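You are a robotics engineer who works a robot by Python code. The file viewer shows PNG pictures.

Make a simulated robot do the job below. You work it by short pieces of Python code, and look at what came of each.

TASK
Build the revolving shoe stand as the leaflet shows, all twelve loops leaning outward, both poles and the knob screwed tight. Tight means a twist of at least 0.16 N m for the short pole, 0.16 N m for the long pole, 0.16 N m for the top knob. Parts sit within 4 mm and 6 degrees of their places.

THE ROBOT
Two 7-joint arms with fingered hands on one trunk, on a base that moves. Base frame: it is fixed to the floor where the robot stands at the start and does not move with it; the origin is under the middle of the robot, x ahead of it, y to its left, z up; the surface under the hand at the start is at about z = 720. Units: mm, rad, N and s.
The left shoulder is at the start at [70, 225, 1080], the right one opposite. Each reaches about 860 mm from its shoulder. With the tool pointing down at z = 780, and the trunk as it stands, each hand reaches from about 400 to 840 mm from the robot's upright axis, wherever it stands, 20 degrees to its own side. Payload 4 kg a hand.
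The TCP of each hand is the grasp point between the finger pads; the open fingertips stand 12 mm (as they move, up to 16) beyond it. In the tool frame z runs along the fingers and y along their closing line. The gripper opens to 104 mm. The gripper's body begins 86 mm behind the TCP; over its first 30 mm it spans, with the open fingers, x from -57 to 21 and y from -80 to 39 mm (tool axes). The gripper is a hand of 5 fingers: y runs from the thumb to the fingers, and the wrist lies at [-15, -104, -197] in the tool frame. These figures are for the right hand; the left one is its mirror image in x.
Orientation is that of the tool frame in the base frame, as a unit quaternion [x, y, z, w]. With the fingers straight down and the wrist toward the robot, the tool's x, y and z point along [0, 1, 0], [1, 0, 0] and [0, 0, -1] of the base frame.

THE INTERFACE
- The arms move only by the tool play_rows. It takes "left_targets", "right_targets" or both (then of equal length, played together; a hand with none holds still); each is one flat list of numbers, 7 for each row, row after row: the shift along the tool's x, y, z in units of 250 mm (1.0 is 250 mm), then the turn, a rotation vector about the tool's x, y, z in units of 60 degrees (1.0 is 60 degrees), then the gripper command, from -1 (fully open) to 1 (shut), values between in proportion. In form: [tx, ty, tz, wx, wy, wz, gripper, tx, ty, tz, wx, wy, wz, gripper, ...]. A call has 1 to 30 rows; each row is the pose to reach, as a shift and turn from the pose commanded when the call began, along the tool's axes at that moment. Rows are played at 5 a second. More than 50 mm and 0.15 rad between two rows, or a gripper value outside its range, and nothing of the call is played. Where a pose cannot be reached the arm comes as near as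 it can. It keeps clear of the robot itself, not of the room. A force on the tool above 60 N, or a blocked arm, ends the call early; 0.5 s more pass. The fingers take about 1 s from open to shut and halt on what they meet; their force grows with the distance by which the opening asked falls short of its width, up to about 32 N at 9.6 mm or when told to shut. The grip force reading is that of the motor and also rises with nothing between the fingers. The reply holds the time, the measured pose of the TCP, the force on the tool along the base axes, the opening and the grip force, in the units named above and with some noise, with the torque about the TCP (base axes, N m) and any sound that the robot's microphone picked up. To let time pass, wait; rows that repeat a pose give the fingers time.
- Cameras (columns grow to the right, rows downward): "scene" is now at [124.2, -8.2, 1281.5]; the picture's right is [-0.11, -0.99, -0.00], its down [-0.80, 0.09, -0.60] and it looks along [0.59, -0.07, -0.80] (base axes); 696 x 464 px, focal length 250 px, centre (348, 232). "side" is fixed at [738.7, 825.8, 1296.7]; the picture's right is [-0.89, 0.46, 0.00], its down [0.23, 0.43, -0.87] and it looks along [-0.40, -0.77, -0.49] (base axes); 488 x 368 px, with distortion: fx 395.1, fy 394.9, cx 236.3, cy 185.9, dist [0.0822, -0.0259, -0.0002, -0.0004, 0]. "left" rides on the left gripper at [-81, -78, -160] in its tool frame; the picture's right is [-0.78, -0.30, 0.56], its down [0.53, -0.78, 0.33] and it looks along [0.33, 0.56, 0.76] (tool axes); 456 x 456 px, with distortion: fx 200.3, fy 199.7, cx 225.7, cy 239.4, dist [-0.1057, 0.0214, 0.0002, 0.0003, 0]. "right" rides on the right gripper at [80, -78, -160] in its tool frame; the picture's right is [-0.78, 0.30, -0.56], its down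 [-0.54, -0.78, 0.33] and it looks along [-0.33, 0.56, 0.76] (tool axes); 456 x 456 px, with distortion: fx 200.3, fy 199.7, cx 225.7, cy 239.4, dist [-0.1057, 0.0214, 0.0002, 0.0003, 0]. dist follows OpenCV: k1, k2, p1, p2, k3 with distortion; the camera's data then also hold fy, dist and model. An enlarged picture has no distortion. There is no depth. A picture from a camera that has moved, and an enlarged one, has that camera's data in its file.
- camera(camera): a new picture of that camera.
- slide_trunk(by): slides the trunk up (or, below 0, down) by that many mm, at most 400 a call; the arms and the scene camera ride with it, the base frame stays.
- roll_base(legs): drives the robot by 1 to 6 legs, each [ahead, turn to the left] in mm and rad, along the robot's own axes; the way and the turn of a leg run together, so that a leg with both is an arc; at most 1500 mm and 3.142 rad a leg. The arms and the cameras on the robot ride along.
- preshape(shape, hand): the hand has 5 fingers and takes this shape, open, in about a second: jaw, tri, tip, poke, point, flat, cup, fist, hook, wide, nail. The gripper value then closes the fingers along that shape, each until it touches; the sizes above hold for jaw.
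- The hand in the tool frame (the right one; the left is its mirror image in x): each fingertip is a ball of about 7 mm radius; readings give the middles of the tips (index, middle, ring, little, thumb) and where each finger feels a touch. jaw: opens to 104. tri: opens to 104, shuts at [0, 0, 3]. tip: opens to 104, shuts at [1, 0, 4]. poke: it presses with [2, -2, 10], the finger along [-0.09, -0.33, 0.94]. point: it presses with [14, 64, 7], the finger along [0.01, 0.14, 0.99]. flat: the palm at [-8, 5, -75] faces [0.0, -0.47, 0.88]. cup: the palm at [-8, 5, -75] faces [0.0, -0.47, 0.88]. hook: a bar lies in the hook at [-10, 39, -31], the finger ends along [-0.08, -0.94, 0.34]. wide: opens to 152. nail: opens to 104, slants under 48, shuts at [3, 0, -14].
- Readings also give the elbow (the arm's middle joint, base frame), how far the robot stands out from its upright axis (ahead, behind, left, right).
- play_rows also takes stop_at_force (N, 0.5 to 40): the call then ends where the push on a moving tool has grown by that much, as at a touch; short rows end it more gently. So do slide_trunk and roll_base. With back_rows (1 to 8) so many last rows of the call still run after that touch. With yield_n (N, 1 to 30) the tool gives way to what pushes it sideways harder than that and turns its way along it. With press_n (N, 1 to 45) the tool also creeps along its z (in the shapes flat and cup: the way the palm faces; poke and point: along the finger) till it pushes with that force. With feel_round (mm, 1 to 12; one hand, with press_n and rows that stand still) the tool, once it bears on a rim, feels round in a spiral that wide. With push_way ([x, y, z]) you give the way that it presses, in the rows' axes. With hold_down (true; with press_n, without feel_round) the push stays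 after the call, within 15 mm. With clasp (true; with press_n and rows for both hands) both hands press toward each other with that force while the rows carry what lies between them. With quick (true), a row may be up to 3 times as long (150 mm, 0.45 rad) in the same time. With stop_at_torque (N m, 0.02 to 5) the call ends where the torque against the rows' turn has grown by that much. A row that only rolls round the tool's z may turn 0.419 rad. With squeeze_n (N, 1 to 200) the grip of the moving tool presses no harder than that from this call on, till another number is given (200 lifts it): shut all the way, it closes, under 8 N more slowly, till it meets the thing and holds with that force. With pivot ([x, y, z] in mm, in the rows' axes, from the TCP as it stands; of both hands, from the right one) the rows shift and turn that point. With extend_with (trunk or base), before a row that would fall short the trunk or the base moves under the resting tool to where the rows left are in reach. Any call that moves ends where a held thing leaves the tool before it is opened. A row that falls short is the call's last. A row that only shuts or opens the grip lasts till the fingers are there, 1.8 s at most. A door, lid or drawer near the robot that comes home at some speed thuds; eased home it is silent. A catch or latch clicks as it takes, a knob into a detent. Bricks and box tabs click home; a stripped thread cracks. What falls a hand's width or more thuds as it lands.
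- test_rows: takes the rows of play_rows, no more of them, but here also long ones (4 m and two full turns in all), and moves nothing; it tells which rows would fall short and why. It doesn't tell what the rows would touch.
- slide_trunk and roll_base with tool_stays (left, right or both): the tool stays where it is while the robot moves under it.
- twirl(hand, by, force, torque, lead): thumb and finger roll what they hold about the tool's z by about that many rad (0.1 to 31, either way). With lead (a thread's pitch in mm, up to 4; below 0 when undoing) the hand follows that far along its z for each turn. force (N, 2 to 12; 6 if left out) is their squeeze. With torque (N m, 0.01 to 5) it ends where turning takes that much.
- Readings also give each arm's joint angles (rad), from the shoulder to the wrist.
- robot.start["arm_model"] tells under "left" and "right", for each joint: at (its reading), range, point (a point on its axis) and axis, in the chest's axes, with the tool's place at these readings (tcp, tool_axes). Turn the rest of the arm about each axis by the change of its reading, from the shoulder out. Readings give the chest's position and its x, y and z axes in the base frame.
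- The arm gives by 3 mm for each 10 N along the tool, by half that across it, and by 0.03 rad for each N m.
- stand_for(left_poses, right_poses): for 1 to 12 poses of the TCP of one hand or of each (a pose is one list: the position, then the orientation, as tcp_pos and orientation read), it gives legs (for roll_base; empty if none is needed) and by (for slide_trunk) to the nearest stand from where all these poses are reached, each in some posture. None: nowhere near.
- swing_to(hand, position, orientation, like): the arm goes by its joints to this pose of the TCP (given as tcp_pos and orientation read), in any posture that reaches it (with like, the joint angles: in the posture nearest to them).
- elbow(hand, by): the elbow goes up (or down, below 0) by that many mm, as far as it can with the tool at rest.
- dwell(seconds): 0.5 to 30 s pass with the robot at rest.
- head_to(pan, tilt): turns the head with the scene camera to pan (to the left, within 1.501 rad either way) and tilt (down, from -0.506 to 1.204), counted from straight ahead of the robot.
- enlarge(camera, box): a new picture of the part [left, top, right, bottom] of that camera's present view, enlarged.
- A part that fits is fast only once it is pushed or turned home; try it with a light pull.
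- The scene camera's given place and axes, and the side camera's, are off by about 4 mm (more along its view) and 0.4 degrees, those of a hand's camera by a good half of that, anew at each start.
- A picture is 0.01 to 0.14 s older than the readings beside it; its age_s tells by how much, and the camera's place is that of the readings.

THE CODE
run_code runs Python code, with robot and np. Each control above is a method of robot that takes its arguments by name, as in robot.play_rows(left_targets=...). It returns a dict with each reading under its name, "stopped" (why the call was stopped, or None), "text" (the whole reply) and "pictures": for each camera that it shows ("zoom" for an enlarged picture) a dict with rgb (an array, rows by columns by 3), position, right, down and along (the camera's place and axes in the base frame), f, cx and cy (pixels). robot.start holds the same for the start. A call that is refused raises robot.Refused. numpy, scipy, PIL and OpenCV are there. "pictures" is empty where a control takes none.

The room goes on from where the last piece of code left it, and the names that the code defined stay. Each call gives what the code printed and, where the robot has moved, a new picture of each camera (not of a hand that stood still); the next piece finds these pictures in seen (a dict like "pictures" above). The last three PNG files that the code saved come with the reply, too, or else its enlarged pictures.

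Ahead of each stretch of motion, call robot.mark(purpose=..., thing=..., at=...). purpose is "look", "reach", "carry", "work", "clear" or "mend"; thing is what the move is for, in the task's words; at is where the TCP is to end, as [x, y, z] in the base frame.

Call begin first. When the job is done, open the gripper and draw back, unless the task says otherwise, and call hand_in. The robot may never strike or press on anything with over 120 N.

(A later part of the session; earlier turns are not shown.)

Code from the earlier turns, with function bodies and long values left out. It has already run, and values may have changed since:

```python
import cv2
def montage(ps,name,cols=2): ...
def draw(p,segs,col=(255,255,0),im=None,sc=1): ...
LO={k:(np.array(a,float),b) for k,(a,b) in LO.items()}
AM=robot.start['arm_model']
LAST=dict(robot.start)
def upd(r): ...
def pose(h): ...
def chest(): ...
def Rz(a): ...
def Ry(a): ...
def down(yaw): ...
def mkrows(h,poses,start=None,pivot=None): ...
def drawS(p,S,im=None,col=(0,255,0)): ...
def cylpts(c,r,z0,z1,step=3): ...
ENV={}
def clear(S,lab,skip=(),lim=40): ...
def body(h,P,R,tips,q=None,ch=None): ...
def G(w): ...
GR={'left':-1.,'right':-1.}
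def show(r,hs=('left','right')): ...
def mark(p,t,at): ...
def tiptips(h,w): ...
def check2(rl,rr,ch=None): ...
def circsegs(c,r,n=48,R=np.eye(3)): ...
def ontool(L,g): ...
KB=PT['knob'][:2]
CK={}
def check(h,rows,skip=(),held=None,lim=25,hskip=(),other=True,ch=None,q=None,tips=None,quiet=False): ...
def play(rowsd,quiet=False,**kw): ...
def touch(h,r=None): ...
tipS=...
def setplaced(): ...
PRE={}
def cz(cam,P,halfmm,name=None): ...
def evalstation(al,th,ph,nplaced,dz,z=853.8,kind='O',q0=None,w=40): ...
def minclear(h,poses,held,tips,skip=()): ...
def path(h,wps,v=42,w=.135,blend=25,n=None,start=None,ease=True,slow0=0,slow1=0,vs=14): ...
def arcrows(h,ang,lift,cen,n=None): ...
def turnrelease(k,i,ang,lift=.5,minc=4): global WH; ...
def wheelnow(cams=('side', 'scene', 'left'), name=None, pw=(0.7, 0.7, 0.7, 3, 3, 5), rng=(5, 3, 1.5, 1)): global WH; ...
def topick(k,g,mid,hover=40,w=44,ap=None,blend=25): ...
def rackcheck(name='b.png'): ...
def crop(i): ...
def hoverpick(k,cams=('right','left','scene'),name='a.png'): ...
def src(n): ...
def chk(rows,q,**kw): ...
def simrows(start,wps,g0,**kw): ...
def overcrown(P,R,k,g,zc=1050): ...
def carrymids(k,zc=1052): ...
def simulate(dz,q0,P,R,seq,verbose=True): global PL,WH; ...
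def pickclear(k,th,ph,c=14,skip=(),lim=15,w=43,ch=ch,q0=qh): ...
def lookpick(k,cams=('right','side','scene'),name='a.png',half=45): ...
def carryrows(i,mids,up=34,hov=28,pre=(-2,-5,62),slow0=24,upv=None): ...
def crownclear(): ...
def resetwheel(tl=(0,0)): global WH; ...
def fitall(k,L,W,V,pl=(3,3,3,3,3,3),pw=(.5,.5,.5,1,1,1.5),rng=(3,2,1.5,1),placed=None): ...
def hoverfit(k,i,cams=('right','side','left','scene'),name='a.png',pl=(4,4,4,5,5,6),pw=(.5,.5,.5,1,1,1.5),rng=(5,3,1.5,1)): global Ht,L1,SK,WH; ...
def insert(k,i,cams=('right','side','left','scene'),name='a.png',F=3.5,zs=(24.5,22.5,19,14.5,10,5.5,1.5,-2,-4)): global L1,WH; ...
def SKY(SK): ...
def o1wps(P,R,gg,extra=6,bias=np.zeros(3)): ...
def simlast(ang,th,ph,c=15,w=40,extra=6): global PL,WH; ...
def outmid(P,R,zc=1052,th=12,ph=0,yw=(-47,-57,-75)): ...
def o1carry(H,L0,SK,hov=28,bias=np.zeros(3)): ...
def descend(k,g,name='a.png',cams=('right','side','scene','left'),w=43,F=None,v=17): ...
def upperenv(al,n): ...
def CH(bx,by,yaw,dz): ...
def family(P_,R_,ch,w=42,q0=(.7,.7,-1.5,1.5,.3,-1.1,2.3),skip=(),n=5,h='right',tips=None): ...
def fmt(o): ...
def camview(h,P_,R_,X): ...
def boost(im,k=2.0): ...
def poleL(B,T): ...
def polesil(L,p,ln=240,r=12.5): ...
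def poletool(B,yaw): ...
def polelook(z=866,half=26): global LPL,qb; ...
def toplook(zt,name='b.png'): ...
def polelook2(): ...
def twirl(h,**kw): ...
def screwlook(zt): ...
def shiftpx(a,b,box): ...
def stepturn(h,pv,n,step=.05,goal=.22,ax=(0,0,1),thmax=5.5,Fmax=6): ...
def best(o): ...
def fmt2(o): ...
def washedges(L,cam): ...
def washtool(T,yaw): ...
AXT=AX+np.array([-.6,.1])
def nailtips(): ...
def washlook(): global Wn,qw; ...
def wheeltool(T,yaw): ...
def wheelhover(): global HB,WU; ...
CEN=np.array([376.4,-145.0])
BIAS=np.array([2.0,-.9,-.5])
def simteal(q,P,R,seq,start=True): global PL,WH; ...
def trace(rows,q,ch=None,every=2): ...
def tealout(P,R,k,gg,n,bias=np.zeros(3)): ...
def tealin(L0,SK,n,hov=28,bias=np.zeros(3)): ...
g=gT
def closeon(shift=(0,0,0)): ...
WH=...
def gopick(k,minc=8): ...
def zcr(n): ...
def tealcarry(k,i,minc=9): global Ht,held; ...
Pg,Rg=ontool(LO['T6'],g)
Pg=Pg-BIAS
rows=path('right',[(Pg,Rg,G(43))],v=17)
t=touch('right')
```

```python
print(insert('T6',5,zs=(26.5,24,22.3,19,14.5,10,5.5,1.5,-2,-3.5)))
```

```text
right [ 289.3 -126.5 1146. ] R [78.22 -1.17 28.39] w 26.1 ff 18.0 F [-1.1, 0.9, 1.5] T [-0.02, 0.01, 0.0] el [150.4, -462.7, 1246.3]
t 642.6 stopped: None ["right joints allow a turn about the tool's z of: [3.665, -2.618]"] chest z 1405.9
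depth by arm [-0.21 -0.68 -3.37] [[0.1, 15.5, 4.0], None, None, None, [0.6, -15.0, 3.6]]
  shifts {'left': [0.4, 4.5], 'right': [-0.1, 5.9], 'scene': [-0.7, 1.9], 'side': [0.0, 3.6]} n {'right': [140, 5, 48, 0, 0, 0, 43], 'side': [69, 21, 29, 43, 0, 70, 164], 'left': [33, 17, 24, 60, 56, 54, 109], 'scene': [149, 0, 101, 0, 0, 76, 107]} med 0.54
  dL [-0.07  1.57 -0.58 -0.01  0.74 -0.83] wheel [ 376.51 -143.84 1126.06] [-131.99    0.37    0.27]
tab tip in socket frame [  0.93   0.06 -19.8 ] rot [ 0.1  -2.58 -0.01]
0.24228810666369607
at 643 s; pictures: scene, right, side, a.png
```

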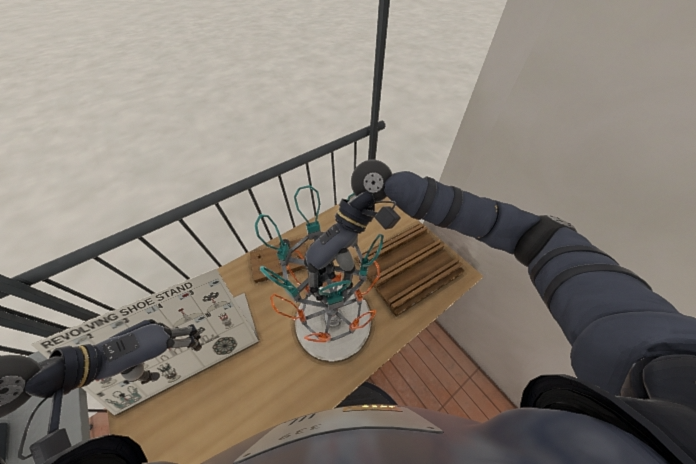

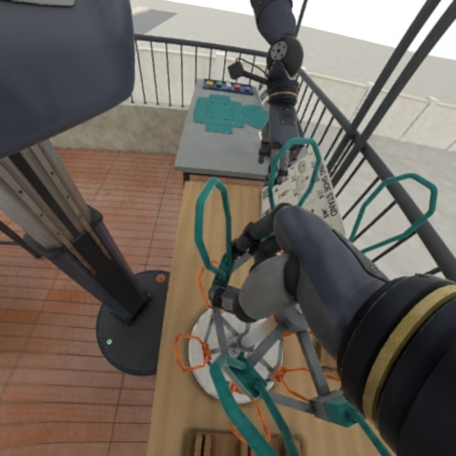

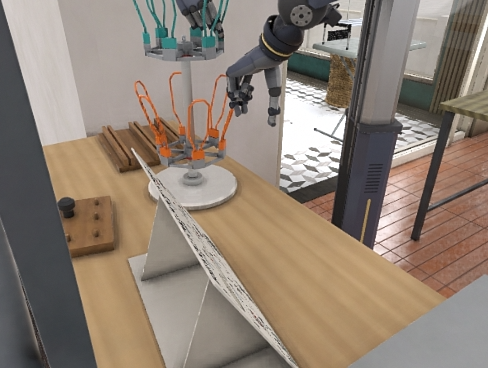

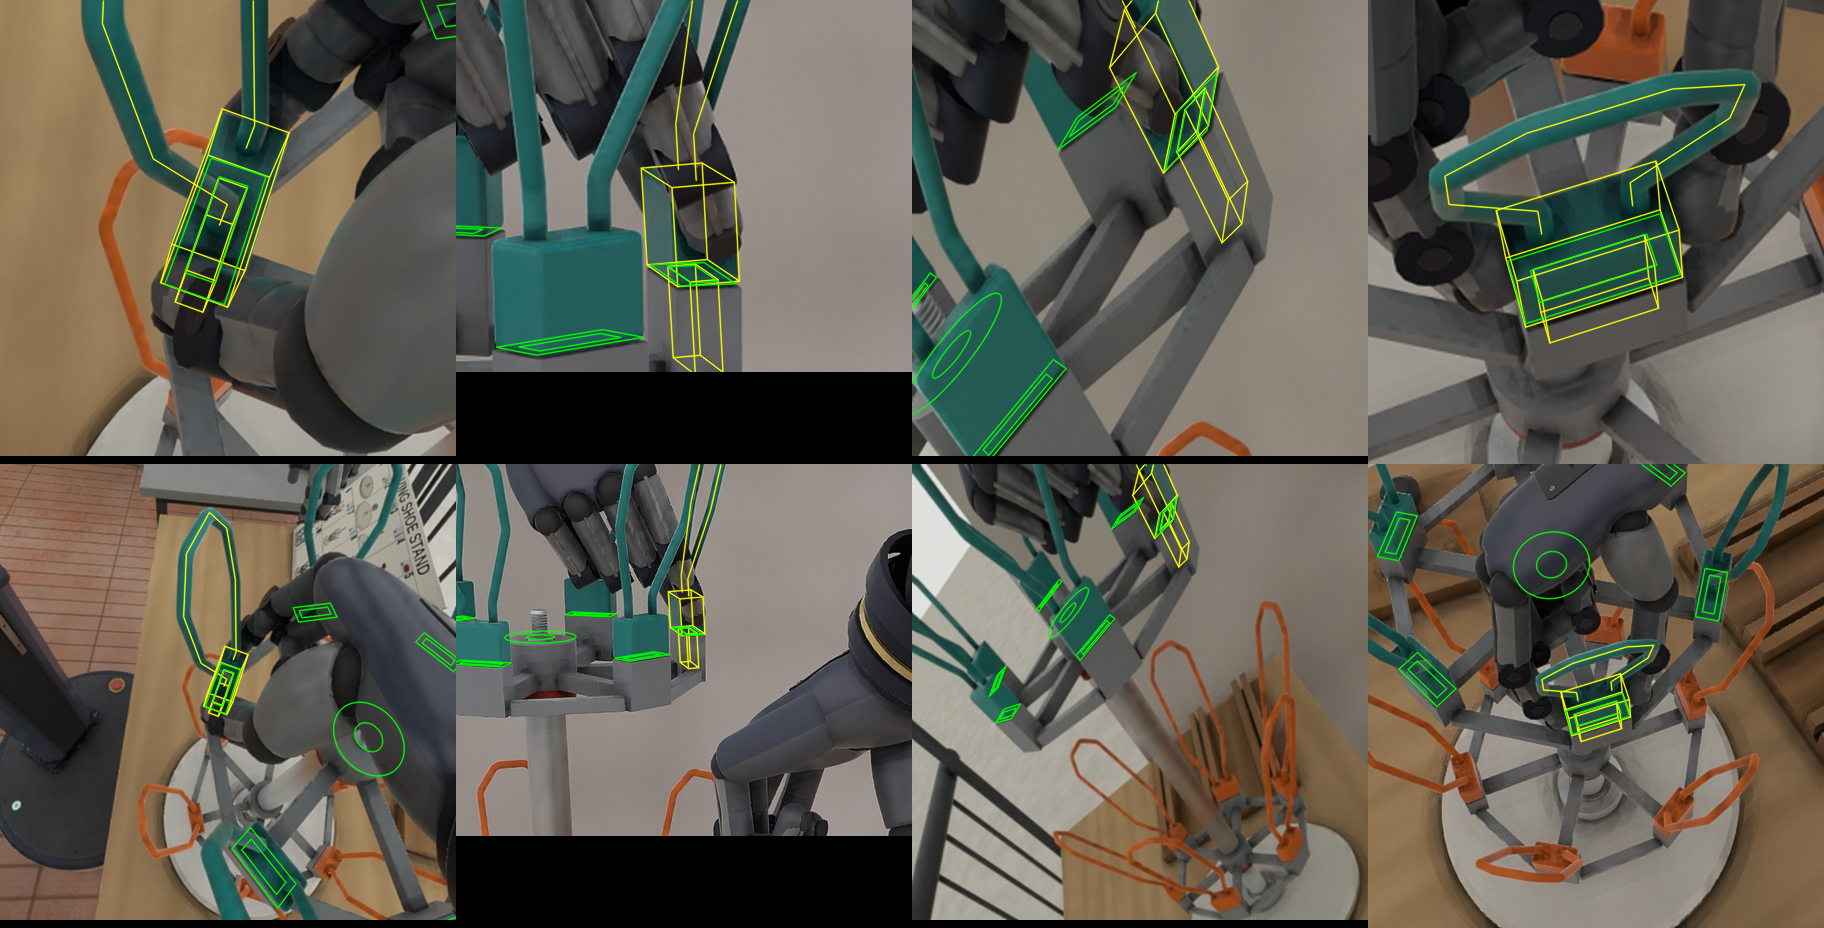

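```python
if turnrelease('T6',5,3,lift=0.6):
    pass
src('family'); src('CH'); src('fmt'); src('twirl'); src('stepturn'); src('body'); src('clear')
print(ENV.keys())
```

```text
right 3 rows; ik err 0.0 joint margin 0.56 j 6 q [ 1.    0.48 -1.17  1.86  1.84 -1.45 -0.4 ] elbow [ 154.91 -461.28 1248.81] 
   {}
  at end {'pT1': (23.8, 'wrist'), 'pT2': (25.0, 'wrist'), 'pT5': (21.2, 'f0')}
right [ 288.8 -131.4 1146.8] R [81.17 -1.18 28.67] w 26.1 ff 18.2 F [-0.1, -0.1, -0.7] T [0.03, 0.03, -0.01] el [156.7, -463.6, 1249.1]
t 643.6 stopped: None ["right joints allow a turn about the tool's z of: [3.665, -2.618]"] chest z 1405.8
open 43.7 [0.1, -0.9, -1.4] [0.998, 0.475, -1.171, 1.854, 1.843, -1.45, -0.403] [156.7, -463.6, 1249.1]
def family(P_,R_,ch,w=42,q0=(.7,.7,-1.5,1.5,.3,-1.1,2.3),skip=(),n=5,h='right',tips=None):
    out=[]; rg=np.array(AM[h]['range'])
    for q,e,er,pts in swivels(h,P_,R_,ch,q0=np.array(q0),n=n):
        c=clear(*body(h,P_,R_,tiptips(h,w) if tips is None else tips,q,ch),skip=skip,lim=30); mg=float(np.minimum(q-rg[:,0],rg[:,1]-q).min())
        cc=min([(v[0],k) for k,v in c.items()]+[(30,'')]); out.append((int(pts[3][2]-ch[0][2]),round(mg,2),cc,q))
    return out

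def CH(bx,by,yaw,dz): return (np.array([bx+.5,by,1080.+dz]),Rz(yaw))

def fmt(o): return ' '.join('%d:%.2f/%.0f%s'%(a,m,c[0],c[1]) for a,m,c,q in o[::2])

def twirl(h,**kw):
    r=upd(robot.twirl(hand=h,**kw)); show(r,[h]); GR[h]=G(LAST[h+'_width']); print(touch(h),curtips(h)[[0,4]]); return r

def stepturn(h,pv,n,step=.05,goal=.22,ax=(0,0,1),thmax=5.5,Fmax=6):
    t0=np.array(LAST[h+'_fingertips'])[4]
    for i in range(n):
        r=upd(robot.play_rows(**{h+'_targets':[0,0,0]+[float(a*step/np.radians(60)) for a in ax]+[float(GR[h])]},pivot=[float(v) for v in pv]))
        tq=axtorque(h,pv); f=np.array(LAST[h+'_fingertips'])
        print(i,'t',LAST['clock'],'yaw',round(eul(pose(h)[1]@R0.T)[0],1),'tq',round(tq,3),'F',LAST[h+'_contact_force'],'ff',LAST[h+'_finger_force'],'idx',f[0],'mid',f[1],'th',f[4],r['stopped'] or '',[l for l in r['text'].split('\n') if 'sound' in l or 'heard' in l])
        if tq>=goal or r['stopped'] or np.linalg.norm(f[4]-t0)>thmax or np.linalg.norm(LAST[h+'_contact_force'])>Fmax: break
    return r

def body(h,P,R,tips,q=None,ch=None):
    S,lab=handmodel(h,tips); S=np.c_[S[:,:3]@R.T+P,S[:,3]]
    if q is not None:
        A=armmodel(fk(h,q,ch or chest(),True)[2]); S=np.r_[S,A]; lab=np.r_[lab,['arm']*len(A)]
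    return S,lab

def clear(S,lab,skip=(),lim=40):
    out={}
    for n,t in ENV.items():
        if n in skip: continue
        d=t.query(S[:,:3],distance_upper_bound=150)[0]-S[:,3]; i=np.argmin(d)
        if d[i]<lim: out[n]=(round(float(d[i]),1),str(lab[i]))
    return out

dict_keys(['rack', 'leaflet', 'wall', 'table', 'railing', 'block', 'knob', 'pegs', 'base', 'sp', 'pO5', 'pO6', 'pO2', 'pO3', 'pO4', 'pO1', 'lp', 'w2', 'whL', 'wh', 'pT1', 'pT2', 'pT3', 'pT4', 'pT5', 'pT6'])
at 645 s; pictures: scene, right, side
```

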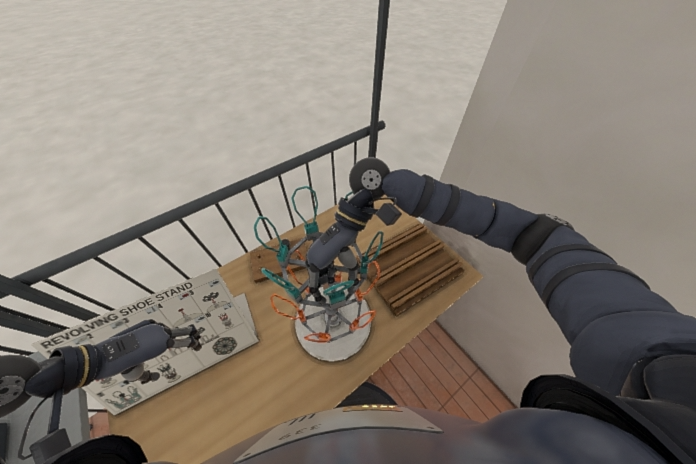

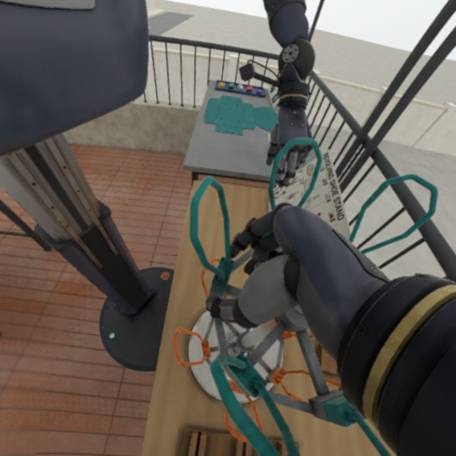

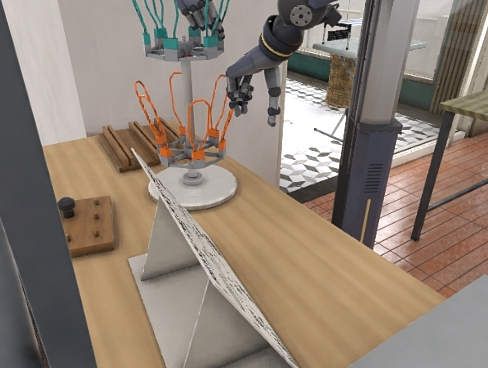

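```python
print(KB,AXT)
K0=np.array([719.7,-113,775])
def knobsegs(c,zt=791.7,R=np.eye(3)):
    c=np.array(c,float); sg=[]
    for dz,r_ in ((0,12),(-8.7,19.5),(-25.7,19.5)):
        t=np.linspace(0,2*np.pi,37); p=np.c_[r_*np.cos(t),r_*np.sin(t),np.full(37,dz)]@R.T+np.r_[c[:2],zt]
        sg+=[(a,b) for a,b in zip(p[:-1],p[1:])]
    return sg
qs=[cz(c,K0,45) for c in ('side','scene','left')]
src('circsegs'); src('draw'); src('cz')
montage([crop(q['rgb']) for q in qs],'a.png',3)
for dz in (150,190,220):
    for yaw in (-45,-30,-15,0):
        o=family(K0,down(yaw),CH(0,0,-23.7,dz),w=60,q0=LAST['left_joint angles'],skip=('knob',),h='left')
        print('pick',dz,yaw,fmt(o))
for dz in (290,325,360):
    for yaw in (-75,-60,-45,-30,-15,0):
        o=family(np.r_[AXT[:2],1160],down(yaw),CH(0,0,-23.7,dz),w=60,q0=LAST['left_joint angles'],skip=('lp','wh'),h='left')
        print('top',dz,yaw,fmt(o))
```

```text
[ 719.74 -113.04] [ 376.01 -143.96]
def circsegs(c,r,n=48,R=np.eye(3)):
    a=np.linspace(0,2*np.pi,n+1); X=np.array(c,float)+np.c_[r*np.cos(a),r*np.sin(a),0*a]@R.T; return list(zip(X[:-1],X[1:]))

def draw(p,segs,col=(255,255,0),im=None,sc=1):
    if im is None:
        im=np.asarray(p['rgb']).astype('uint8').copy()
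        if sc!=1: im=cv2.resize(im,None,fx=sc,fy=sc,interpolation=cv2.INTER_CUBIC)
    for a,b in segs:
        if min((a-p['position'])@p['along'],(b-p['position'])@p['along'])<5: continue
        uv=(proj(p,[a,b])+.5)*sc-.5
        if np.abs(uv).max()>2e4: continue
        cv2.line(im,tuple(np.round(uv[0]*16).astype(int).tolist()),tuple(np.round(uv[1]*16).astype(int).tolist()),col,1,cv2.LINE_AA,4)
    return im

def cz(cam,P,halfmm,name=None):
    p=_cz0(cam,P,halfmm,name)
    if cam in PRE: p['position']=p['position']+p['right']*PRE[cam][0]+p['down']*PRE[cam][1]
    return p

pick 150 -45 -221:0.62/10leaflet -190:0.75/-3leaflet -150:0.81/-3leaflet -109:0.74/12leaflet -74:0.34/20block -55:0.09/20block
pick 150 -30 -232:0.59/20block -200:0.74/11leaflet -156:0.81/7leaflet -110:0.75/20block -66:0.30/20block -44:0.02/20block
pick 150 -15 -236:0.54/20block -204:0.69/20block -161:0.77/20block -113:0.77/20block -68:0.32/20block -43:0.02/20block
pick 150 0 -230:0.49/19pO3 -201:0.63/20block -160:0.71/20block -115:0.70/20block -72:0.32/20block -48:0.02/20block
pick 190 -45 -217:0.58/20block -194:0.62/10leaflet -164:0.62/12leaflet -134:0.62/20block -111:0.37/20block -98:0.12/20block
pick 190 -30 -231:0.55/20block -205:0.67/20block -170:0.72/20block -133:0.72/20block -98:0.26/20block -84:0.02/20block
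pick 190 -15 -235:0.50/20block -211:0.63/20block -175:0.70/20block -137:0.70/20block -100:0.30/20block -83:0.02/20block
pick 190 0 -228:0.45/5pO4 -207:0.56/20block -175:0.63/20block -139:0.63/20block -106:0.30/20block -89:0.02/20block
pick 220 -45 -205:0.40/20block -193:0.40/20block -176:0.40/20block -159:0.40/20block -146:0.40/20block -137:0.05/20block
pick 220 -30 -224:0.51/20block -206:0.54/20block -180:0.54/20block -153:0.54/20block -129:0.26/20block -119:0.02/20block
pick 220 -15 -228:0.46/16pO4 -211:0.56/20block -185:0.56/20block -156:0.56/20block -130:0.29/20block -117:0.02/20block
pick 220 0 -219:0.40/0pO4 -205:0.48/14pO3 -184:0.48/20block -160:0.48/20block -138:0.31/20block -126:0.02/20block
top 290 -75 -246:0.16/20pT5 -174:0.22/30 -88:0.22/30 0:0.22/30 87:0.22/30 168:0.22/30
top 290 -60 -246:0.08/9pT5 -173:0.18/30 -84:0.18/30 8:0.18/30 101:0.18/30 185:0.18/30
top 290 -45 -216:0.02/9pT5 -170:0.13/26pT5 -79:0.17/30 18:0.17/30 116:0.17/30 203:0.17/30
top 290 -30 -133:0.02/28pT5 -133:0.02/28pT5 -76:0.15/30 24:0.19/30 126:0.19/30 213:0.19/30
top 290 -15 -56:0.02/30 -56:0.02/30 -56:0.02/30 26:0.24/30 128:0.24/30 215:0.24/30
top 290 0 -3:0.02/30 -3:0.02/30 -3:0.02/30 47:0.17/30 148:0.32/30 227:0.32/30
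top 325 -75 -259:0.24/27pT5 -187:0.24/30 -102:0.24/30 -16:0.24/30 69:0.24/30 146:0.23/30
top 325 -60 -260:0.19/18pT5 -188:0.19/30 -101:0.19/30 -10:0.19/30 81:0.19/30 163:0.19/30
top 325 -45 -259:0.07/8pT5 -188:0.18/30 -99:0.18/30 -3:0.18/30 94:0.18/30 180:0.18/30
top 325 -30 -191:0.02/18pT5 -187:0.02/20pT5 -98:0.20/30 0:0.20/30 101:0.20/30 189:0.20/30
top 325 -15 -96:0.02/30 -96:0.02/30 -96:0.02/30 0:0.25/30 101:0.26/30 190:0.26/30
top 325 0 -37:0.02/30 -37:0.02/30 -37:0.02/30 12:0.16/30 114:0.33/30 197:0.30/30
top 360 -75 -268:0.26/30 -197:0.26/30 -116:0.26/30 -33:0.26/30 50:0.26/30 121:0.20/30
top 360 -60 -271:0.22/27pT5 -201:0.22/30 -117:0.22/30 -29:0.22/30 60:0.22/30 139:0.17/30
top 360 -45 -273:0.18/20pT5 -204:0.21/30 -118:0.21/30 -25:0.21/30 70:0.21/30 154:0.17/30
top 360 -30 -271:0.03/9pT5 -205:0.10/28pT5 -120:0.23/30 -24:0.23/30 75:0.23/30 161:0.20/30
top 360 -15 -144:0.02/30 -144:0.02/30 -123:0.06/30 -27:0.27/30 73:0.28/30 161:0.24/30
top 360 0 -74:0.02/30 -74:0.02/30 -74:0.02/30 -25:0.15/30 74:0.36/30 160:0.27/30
at 645 s; pictures: a.png
```

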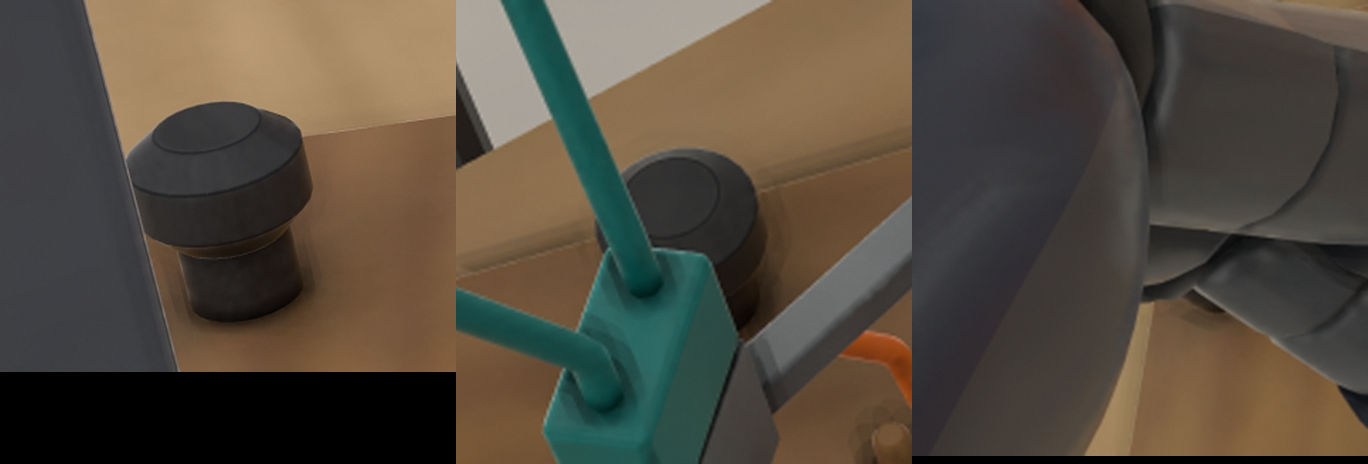

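```python
print(ENV['block'].data.min(0),ENV['block'].data.max(0)); print(ENV['knob'].data.min(0),ENV['knob'].data.max(0)); print(ENV['pegs'].data.min(0),ENV['pegs'].data.max(0))
KP=[(0,11.5),(-8.7,19.5),(-25.7,19.5),(-34,12.5),(-50,12.5)]
def knobsegs(T,R=np.eye(3)):
    T=np.array(T,float); return sum([circsegs(T+R[:,2]*dz,r_,R=R) for dz,r_ in KP],[])
KT=np.array([719.7,-113,791.7])
qs=[cz(c,KT-[0,0,25],36) for c in ('side','scene')]
montage([draw(q,knobsegs(KT),im=cv2.resize(boost(q['rgb']),None,fx=1.9,fy=1.9,interpolation=cv2.INTER_CUBIC),sc=1.9)[:880,:][:, (int(q['rgb'].shape[1]*1.9)-860)//2:][:,:860] for q in qs],'a.png',2)
print(qs[0]['rgb'].shape,qs[1]['rgb'].shape, PRE)
```

```text
[ 610.19 -191.13  722.  ] [772.81  45.73 744.5 ]
[ 700.24 -132.54  744.  ] [739.24 -93.54 792.  ]
[ 645.18 -140.93  744.5 ] [738.87  11.53 761.  ]
(372, 488, 3) (464, 696, 3) {}
at 645 s; pictures: a.png
```

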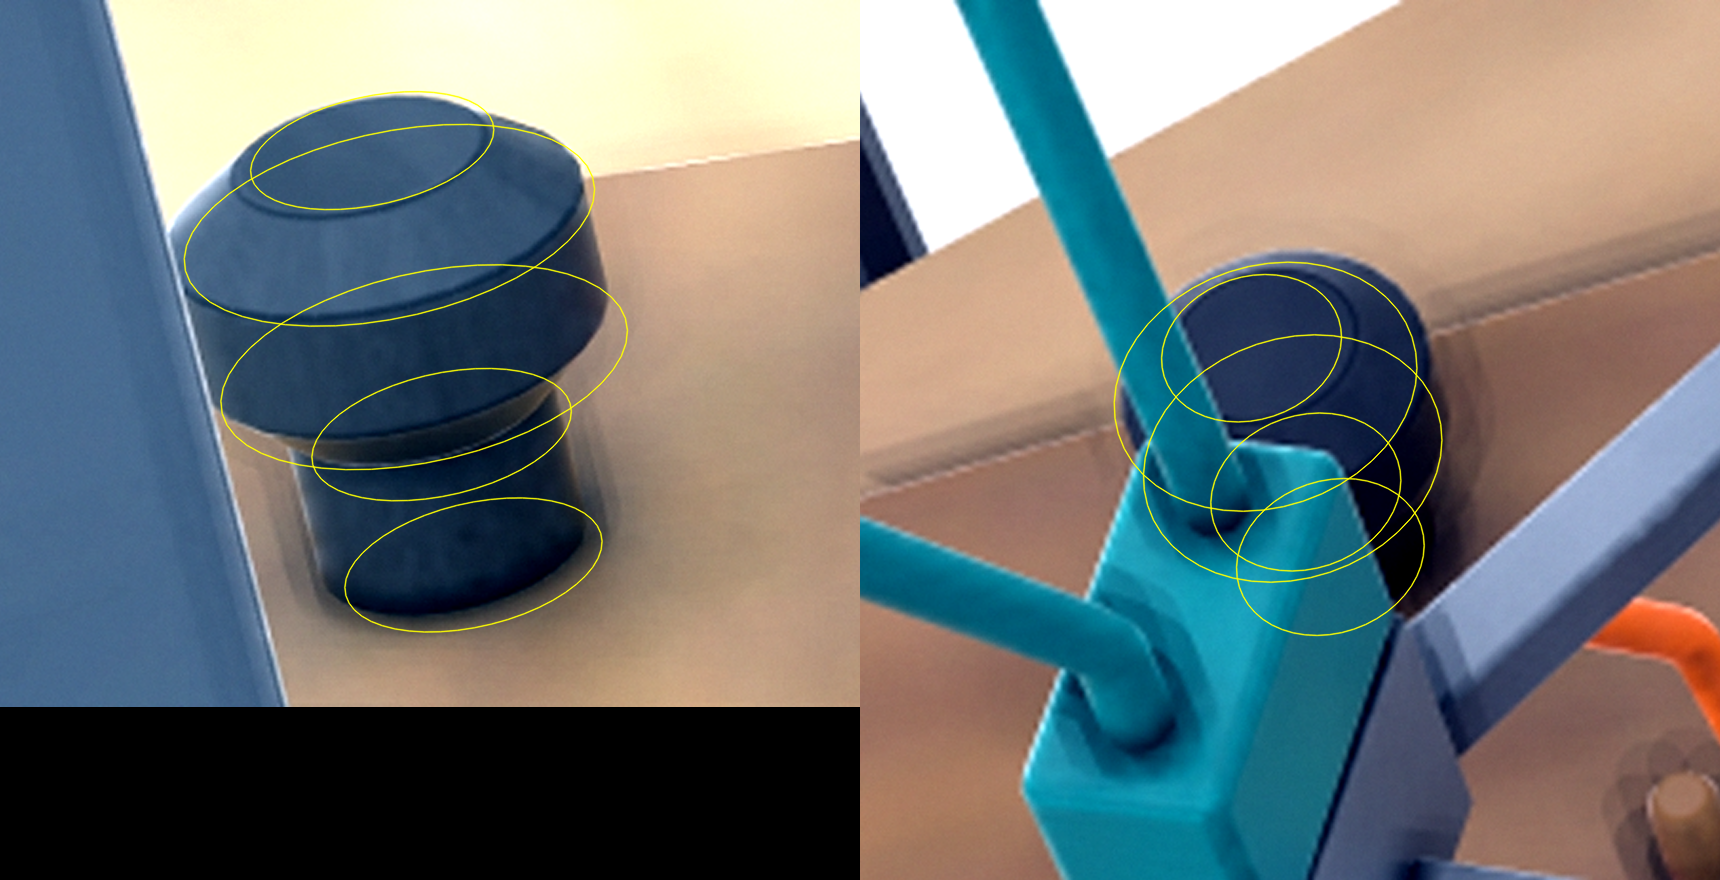

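```python
KP=[(0,11.8),(-6.9,19.5),(-21.1,19.5),(-30,12.5),(-47.2,12.5)]
KT=np.array([721.2,-114,791.4])
print(np.array(AM['left']['range']), LAST['left_joint angles'], LAST['left_elbow'])
for dz in (200,220):
  for z in (1163,1300):
    for yaw in (-85,-70,-55,-40,-25):
        o=family(np.r_[AXT[:2],z],down(yaw),CH(0,0,-23.7,dz),w=60,q0=LAST['left_joint angles'],skip=('lp','wh'),h='left')
        print('top',dz,z,yaw,fmt(o))
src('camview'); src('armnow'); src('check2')
```

```text
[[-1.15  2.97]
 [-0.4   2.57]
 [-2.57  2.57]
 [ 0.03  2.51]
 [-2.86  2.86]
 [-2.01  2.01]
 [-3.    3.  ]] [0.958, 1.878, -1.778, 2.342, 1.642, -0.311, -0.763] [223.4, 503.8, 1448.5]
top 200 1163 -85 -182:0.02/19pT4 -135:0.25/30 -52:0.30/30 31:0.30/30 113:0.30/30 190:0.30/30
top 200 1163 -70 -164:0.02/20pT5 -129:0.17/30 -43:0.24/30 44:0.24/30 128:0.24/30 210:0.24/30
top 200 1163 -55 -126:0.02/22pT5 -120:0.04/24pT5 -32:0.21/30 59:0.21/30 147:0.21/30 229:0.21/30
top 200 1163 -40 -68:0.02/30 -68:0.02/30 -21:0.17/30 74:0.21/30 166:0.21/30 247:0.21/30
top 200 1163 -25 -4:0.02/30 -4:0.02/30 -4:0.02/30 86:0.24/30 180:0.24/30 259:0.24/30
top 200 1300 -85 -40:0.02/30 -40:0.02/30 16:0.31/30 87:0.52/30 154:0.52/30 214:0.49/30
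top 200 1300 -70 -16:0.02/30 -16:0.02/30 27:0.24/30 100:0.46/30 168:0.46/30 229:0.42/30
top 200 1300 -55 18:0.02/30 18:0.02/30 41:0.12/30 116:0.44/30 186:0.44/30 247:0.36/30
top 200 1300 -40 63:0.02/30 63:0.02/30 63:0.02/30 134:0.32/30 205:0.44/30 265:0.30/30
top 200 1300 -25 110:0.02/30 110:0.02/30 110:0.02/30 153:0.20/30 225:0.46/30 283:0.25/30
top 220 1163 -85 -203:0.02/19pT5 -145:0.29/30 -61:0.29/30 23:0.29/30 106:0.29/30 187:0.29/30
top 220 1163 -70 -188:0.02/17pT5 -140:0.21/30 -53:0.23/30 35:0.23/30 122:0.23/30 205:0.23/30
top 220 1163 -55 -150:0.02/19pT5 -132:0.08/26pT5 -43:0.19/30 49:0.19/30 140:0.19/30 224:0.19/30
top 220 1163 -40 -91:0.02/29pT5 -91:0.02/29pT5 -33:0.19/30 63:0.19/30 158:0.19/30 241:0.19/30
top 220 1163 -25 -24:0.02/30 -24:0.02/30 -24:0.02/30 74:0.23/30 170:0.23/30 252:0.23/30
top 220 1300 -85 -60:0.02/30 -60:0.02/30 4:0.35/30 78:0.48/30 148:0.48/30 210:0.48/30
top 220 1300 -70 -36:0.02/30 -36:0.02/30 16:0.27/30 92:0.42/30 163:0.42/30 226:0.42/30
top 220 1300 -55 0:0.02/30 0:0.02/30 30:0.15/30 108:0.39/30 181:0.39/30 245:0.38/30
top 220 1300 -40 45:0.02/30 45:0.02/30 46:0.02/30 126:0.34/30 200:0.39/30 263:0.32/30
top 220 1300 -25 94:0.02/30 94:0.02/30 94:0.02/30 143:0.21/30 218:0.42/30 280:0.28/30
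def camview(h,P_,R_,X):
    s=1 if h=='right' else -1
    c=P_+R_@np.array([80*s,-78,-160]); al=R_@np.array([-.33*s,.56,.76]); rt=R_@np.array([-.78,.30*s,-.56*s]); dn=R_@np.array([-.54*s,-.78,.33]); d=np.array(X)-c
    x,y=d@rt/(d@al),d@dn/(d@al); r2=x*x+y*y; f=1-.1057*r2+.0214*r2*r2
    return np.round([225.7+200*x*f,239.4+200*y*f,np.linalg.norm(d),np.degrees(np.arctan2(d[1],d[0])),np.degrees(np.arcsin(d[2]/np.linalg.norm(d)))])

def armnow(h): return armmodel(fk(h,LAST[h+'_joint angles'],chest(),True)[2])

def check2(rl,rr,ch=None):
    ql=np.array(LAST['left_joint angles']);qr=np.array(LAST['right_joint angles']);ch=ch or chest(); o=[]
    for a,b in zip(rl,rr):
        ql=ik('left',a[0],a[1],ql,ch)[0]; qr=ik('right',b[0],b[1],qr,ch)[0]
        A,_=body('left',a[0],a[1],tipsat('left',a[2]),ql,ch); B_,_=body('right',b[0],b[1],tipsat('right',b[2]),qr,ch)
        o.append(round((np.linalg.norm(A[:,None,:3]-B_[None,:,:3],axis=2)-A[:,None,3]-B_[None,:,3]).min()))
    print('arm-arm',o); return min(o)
at 645 s; pictures: none, as the robot has not moved
```

```python
resetwheel(); WH=(WH[0],Rz(-129)); setplaced()
P,R=pose('right'); rad=np.r_[P[:2]-CEN,0]; rad/=np.linalg.norm(rad)
Rp=down(92)@Ry(28)
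wr=[(P-R[:,2]*40-rad*2,R),((345,-160,1275),down(82)@Ry(29)),((420,-235,1305),down(85)@Ry(30)),((490,-330,1270),down(90)@Ry(29)),((500,-360,1195),Rp)]
rr=path('right',wr,slow0=10)
check('right',rr,tips=tiptips('right',44)); qr=CK['right']['q']
ch2=(chest()[0]-[0,0,110],chest()[1])
print(camview('right',rr[-1][0]-[0,0,110],Rp,np.r_[AXT[:2],1140]))
print(clear(*body('right',rr[-1][0]-[0,0,110],Rp,tiptips('right',44),qr,ch2),lim=100))
YK=-35
wl=[((560,115,1085),down(-58),G(60)),((690,-30,1030),down(-42),G(60)),((KT[0],KT[1],935),down(YK),G(60))]
rl=path('left',wl)
check('left',rl,tips=tiptips('left',64),lim=40); ql=CK['left']['q']
Pk=np.array([KT[0],KT[1],780.5])
r2=path('left',[(Pk,down(YK),G(60))],start=(rl[-1][0]-[0,0,110],down(YK)))
check('left',r2,tips=tiptips('left',60),ch=ch2,q=ql,other=False,lim=40); ql=CK['left']['q']
kp=cylpts((0,0),19.5,0,1) if False else None
th=np.linspace(0,2*np.pi,16,endpoint=False); heldK=np.array([[r_*np.cos(t),r_*np.sin(t),-11-dz] for dz,r_ in KP for t in th])
YT=-55
wc=[(Pk+[0,0,40],down(YK)),((705,-105,1120),down(-45)),((590,-120,1290),down(-60)),((420,-140,1310),down(-62)),((AXT[0],AXT[1],1270),down(-58)),((AXT[0],AXT[1],1190),down(YT))]
r3=path('left',wc,start=(Pk,down(YK)),slow0=25,slow1=15)
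check('left',r3[3:],tips=tiptips('left',39),held=heldK,ch=ch2,q=ql,other=False,skip=('knob',),lim=40)
```

```text
right 14 rows; ik err 32.9 joint margin 0.02 j 6 q [ 1.6   0.08 -2.08  0.35  2.67 -1.87 -1.55] elbow [ 287.87 -334.84 1382.56] 
   {'wh': (19.4, 'th', 0.0), 'pT5': (19.3, 'f0', 0.5), 'pT6': (5.8, 'f0', 0.0)}
[197. 100. 345. 114. -21.]
{'pO2': (98.6, 'f0'), 'pT1': (81.7, 'arm')}
left 15 rows; ik err 0.3 joint margin 0.19 j 4 q [ 1.07  0.4  -1.5   0.83  0.99 -0.57  0.49] elbow [ 450.36  166.49 1257.31] 
   {}
left 3 rows; ik err 0.2 joint margin 0.57 j 4 q [ 1.01  0.28 -1.49  0.6   1.09 -0.46  0.33] elbow [ 435.61  134.41 1126.13] 
   {'knob': (6.7, 'th', 2.0), 'leaflet': (32.0, 'arm', 2.0), 'block': (25.2, 'th', 2.0), 'pegs': (29.6, 'th', 2.0)}
left 23 rows; ik err 0.2 joint margin 0.22 j 4 q [ 1.76  0.6  -1.41  2.29  1.27 -1.42  1.2 ] elbow [ 478.28  219.95 1351.81] 
   {'pT3*': (26.1, 'held', 14.0), 'lp*': (12.2, 'held', 22.0), 'wh*': (27.7, 'held', 22.0)}
at 645 s; pictures: none, as the robot has not moved
```

```python
for yw,pp in ((55,(450,-370,1200)),(45,(470,-370,1200)),(65,(440,-370,1200))):
    Rp=down(yw)@Ry(28)
    wr=[(P-R[:,2]*40-rad*2,R),((340,-150,1275),down(74)@Ry(29)),((405,-225,1312),down((74+yw)/2)@Ry(30)),((pp[0]-5,-335,1280),down(yw+2)@Ry(29)),(pp,Rp)]
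    rr=path('right',wr,slow0=10)
    check('right',rr,tips=tiptips('right',44),lim=35); qr=CK['right']['q']
    print(camview('right',rr[-1][0]-[0,0,110],Rp,np.r_[AXT[:2],1140]))
    print(clear(*body('right',rr[-1][0]-[0,0,110],Rp,tiptips('right',44),qr,ch2),lim=100))
```

```text
right 14 rows; ik err 0.2 joint margin 0.27 j 6 q [ 1.25  0.53 -1.01  1.02  1.92 -1.68 -0.72] elbow [ 170.74 -486.26 1322.74] 
   {'lp': (26.2, 'f3', 0.0), 'wh': (19.3, 'th', 0.0), 'pT1': (28.5, 'wrist', 0.0), 'pT2': (26.8, 'wrist', 0.0), 'pT5': (19.3, 'f0', 0.5), 'pT6': (5.8, 'f0', 0.0)}
[122. 113. 321.  96. -24.]
{}
right 14 rows; ik err 0.2 joint margin 0.38 j 6 q [ 1.24  0.55 -1.    1.05  1.89 -1.56 -0.59] elbow [ 165.15 -489.79 1320.49] 
   {'lp': (26.2, 'f3', 0.0), 'wh': (19.4, 'th', 0.0), 'pT1': (28.5, 'wrist', 0.0), 'pT2': (26.9, 'wrist', 0.0), 'pT5': (19.3, 'f0', 0.5), 'pT6': (5.8, 'f0', 0.0)}
[ 71. 124. 315.  98. -24.]
{}
right 14 rows; ik err 0.2 joint margin 0.15 j 6 q [ 1.28  0.48 -1.04  0.95  1.92 -1.8  -0.86] elbow [ 185.35 -475.99 1328.24] 
   {'lp': (26.2, 'f3', 0.0), 'wh': (19.3, 'th', 0.0), 'pT1': (28.4, 'wrist', 0.0), 'pT2': (26.8, 'wrist', 0.0), 'pT5': (19.3, 'f0', 0.5), 'pT6': (5.7, 'f0', 0.0)}
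[160. 109. 327.  97. -23.]
{}
at 645 s; pictures: none, as the robot has not moved
```

```python
yw,pp=55,(450,-370,1200); Rp=down(yw)@Ry(28)
wr=[(P-R[:,2]*40-rad*2,R),((340,-150,1275),down(74)@Ry(29)),((405,-225,1312),down((74+yw)/2)@Ry(30)),((pp[0]-5,-335,1280),down(yw+2)@Ry(29)),(pp,Rp)]
mark('reach','top knob',Pk)
r=upd(robot.preshape(shape='tip',hand='left')); GR['left']=-1.
rr=path('right',wr,slow0=10,n=16); rl=path('left',wl,n=16)
a=check('right',rr,tips=tiptips('right',44),lim=20); b=check('left',rl,tips=tiptips('left',100),lim=40); d=check2(rl,rr)
if a and b and d>40:
    r=play({'left':rl,'right':rr})
    if not r['stopped'] and not r['short']:
        r=upd(robot.slide_trunk(by=-110)); show(r,['left','right'])
        qs=[cz(c,KT-[0,0,5],55) for c in ('left','side','scene')]
        montage([crop(drawS(q,tipS('left'),draw(q,knobsegs(KT)))) for q in qs],'a.png',3)
```

```text
right 16 rows; ik err 0.2 joint margin 0.27 j 6 q [ 1.25  0.53 -1.01  1.02  1.92 -1.68 -0.72] elbow [ 170.75 -486.27 1322.76] 
   {'wh': (18.7, 'th', 0.0), 'pT5': (19.2, 'f0', 0.5), 'pT6': (5.7, 'f0', 0.0)}
left 16 rows; ik err 0.2 joint margin 0.19 j 4 q [ 1.07  0.4  -1.5   0.83  0.99 -0.57  0.49] elbow [ 450.39  166.48 1257.34] 
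   {}
arm-arm [239, 240, 244, 252, 242, 235, 233, 234, 234, 238, 242, 247, 249, 240, 232, 229]
left [ 718.8 -113.9  935.7] R [-35.08   0.     0.  ] w 60.0 ff 0.1 F [0.1, -0.4, -0.5] T [0.0, 0.03, 0.0] el [448.4, 168.5, 1254.5]
right [ 450.3 -370.2 1200.3] R [55.07 -0.   28.16] w 43.9 ff 0.1 F [-0.6, 0.0, -0.4] T [0.03, 0.0, -0.01] el [173.1, -485.4, 1322.7]
t 650.6 stopped: None ["left joints allow a turn about the tool's z of: [0.0, -1.222]", "right joints allow a turn about the tool's z of: [3.142, -0.524]"] chest z 1404.3
left [ 720.4 -114.5  826.9] R [-35.08  -0.15   0.05] w 60.0 ff 0.0 F [0.0, -1.1, -0.3] T [-0.03, -0.01, 0.01] el [452.6, 169.1, 1147.7]
right [ 449.6 -369.7 1089.6] R [55.05 -0.11 28.19] w 43.9 ff 0.0 F [-0.3, -0.2, 0.1] T [0.03, -0.04, 0.02] el [172.1, -486.6, 1212.6]
t 652.5 stopped: None [] chest z 1294.3
at 652 s; pictures: scene, right, left, side, a.png
```

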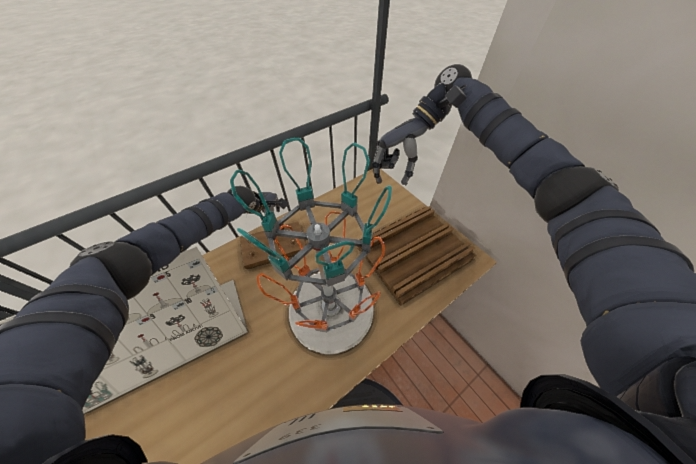

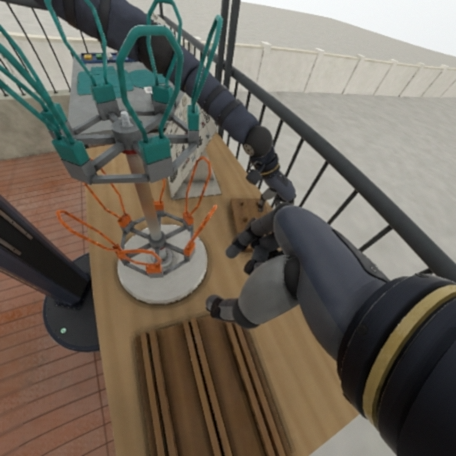

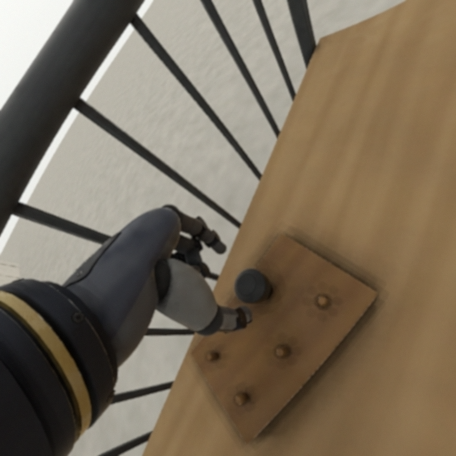

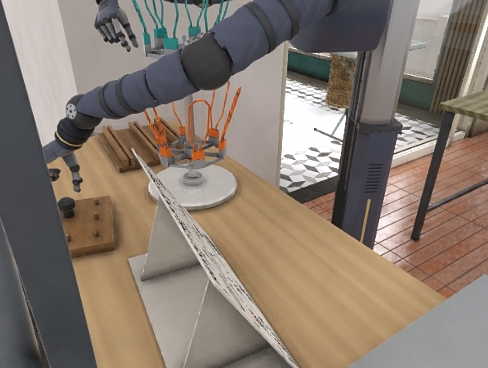

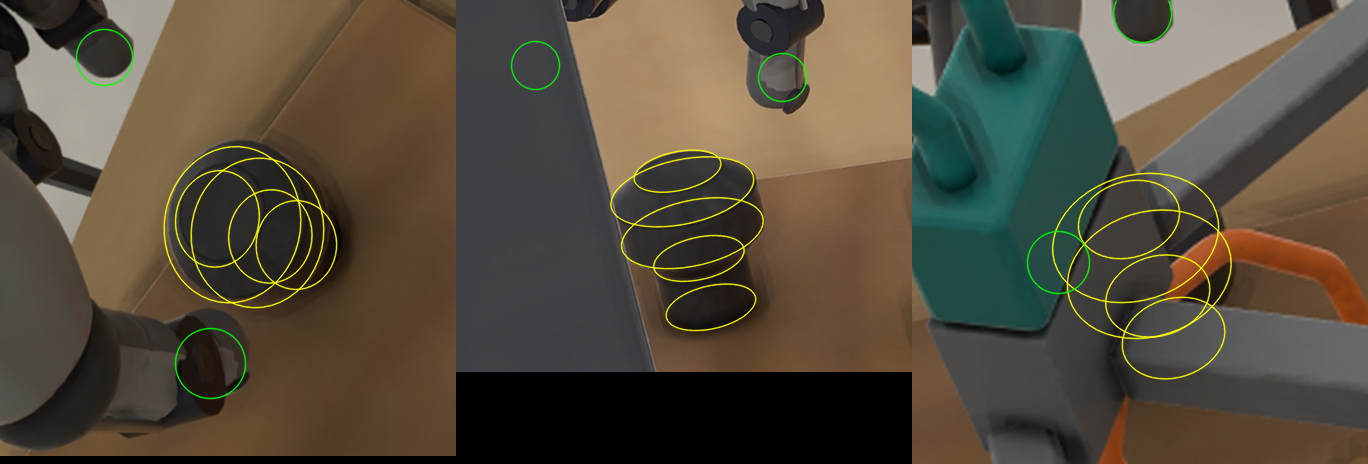

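```python
Pk=np.array([KT[0],KT[1],780.3])
rows=path('left',[(Pk,down(YK),G(58))],v=20)
t=robot.test_rows(left_targets=mkrows('left',rows,pose('left'))); print(t['text'])
if 'every row is in reach' in t['text']:
    r=play({'left':rows})
    qs=[cz(c,KT-[0,0,14],42) for c in ('left','side','right')]
    montage([crop(drawS(q,tipS('left'),draw(q,knobsegs(KT)))) for q in qs]+[crop(boost(q['rgb'])) for q in qs],'a.png',3)
    print(LAST['left_fingertips'],LAST['left_joint angles'])
```

```text
every row is in reach
left fingertips at the last pose, as now bent (base frame): [[751.0, -135.0, 775.0], [723.0, -104.0, 826.0], [729.0, -89.0, 834.0], [735.0, -79.0, 840.0], [690.0, -92.0, 776.0]]
left [ 720.7 -114.5  778.9] R [-35.08   0.05  -0.1 ] w 59.1 ff 0.1 F [0.7, -0.3, 0.2] T [0.0, -0.01, 0.04] el [434.5, 137.3, 1123.7]
t 653.6 stopped: None ["left joints allow a turn about the tool's z of: [0.0, 0.0]"] chest z 1294.2
[[0.1, 36.0, 4.0], [8.6, -3.9, -47.0], [24.4, -7.3, -54.7], [36.1, -8.4, -60.9], [-0.3, -36.7, 3.0]] [1.007, 0.288, -1.478, 0.607, 1.086, -0.461, 0.328]
at 654 s; pictures: scene, left, side, a.png
```

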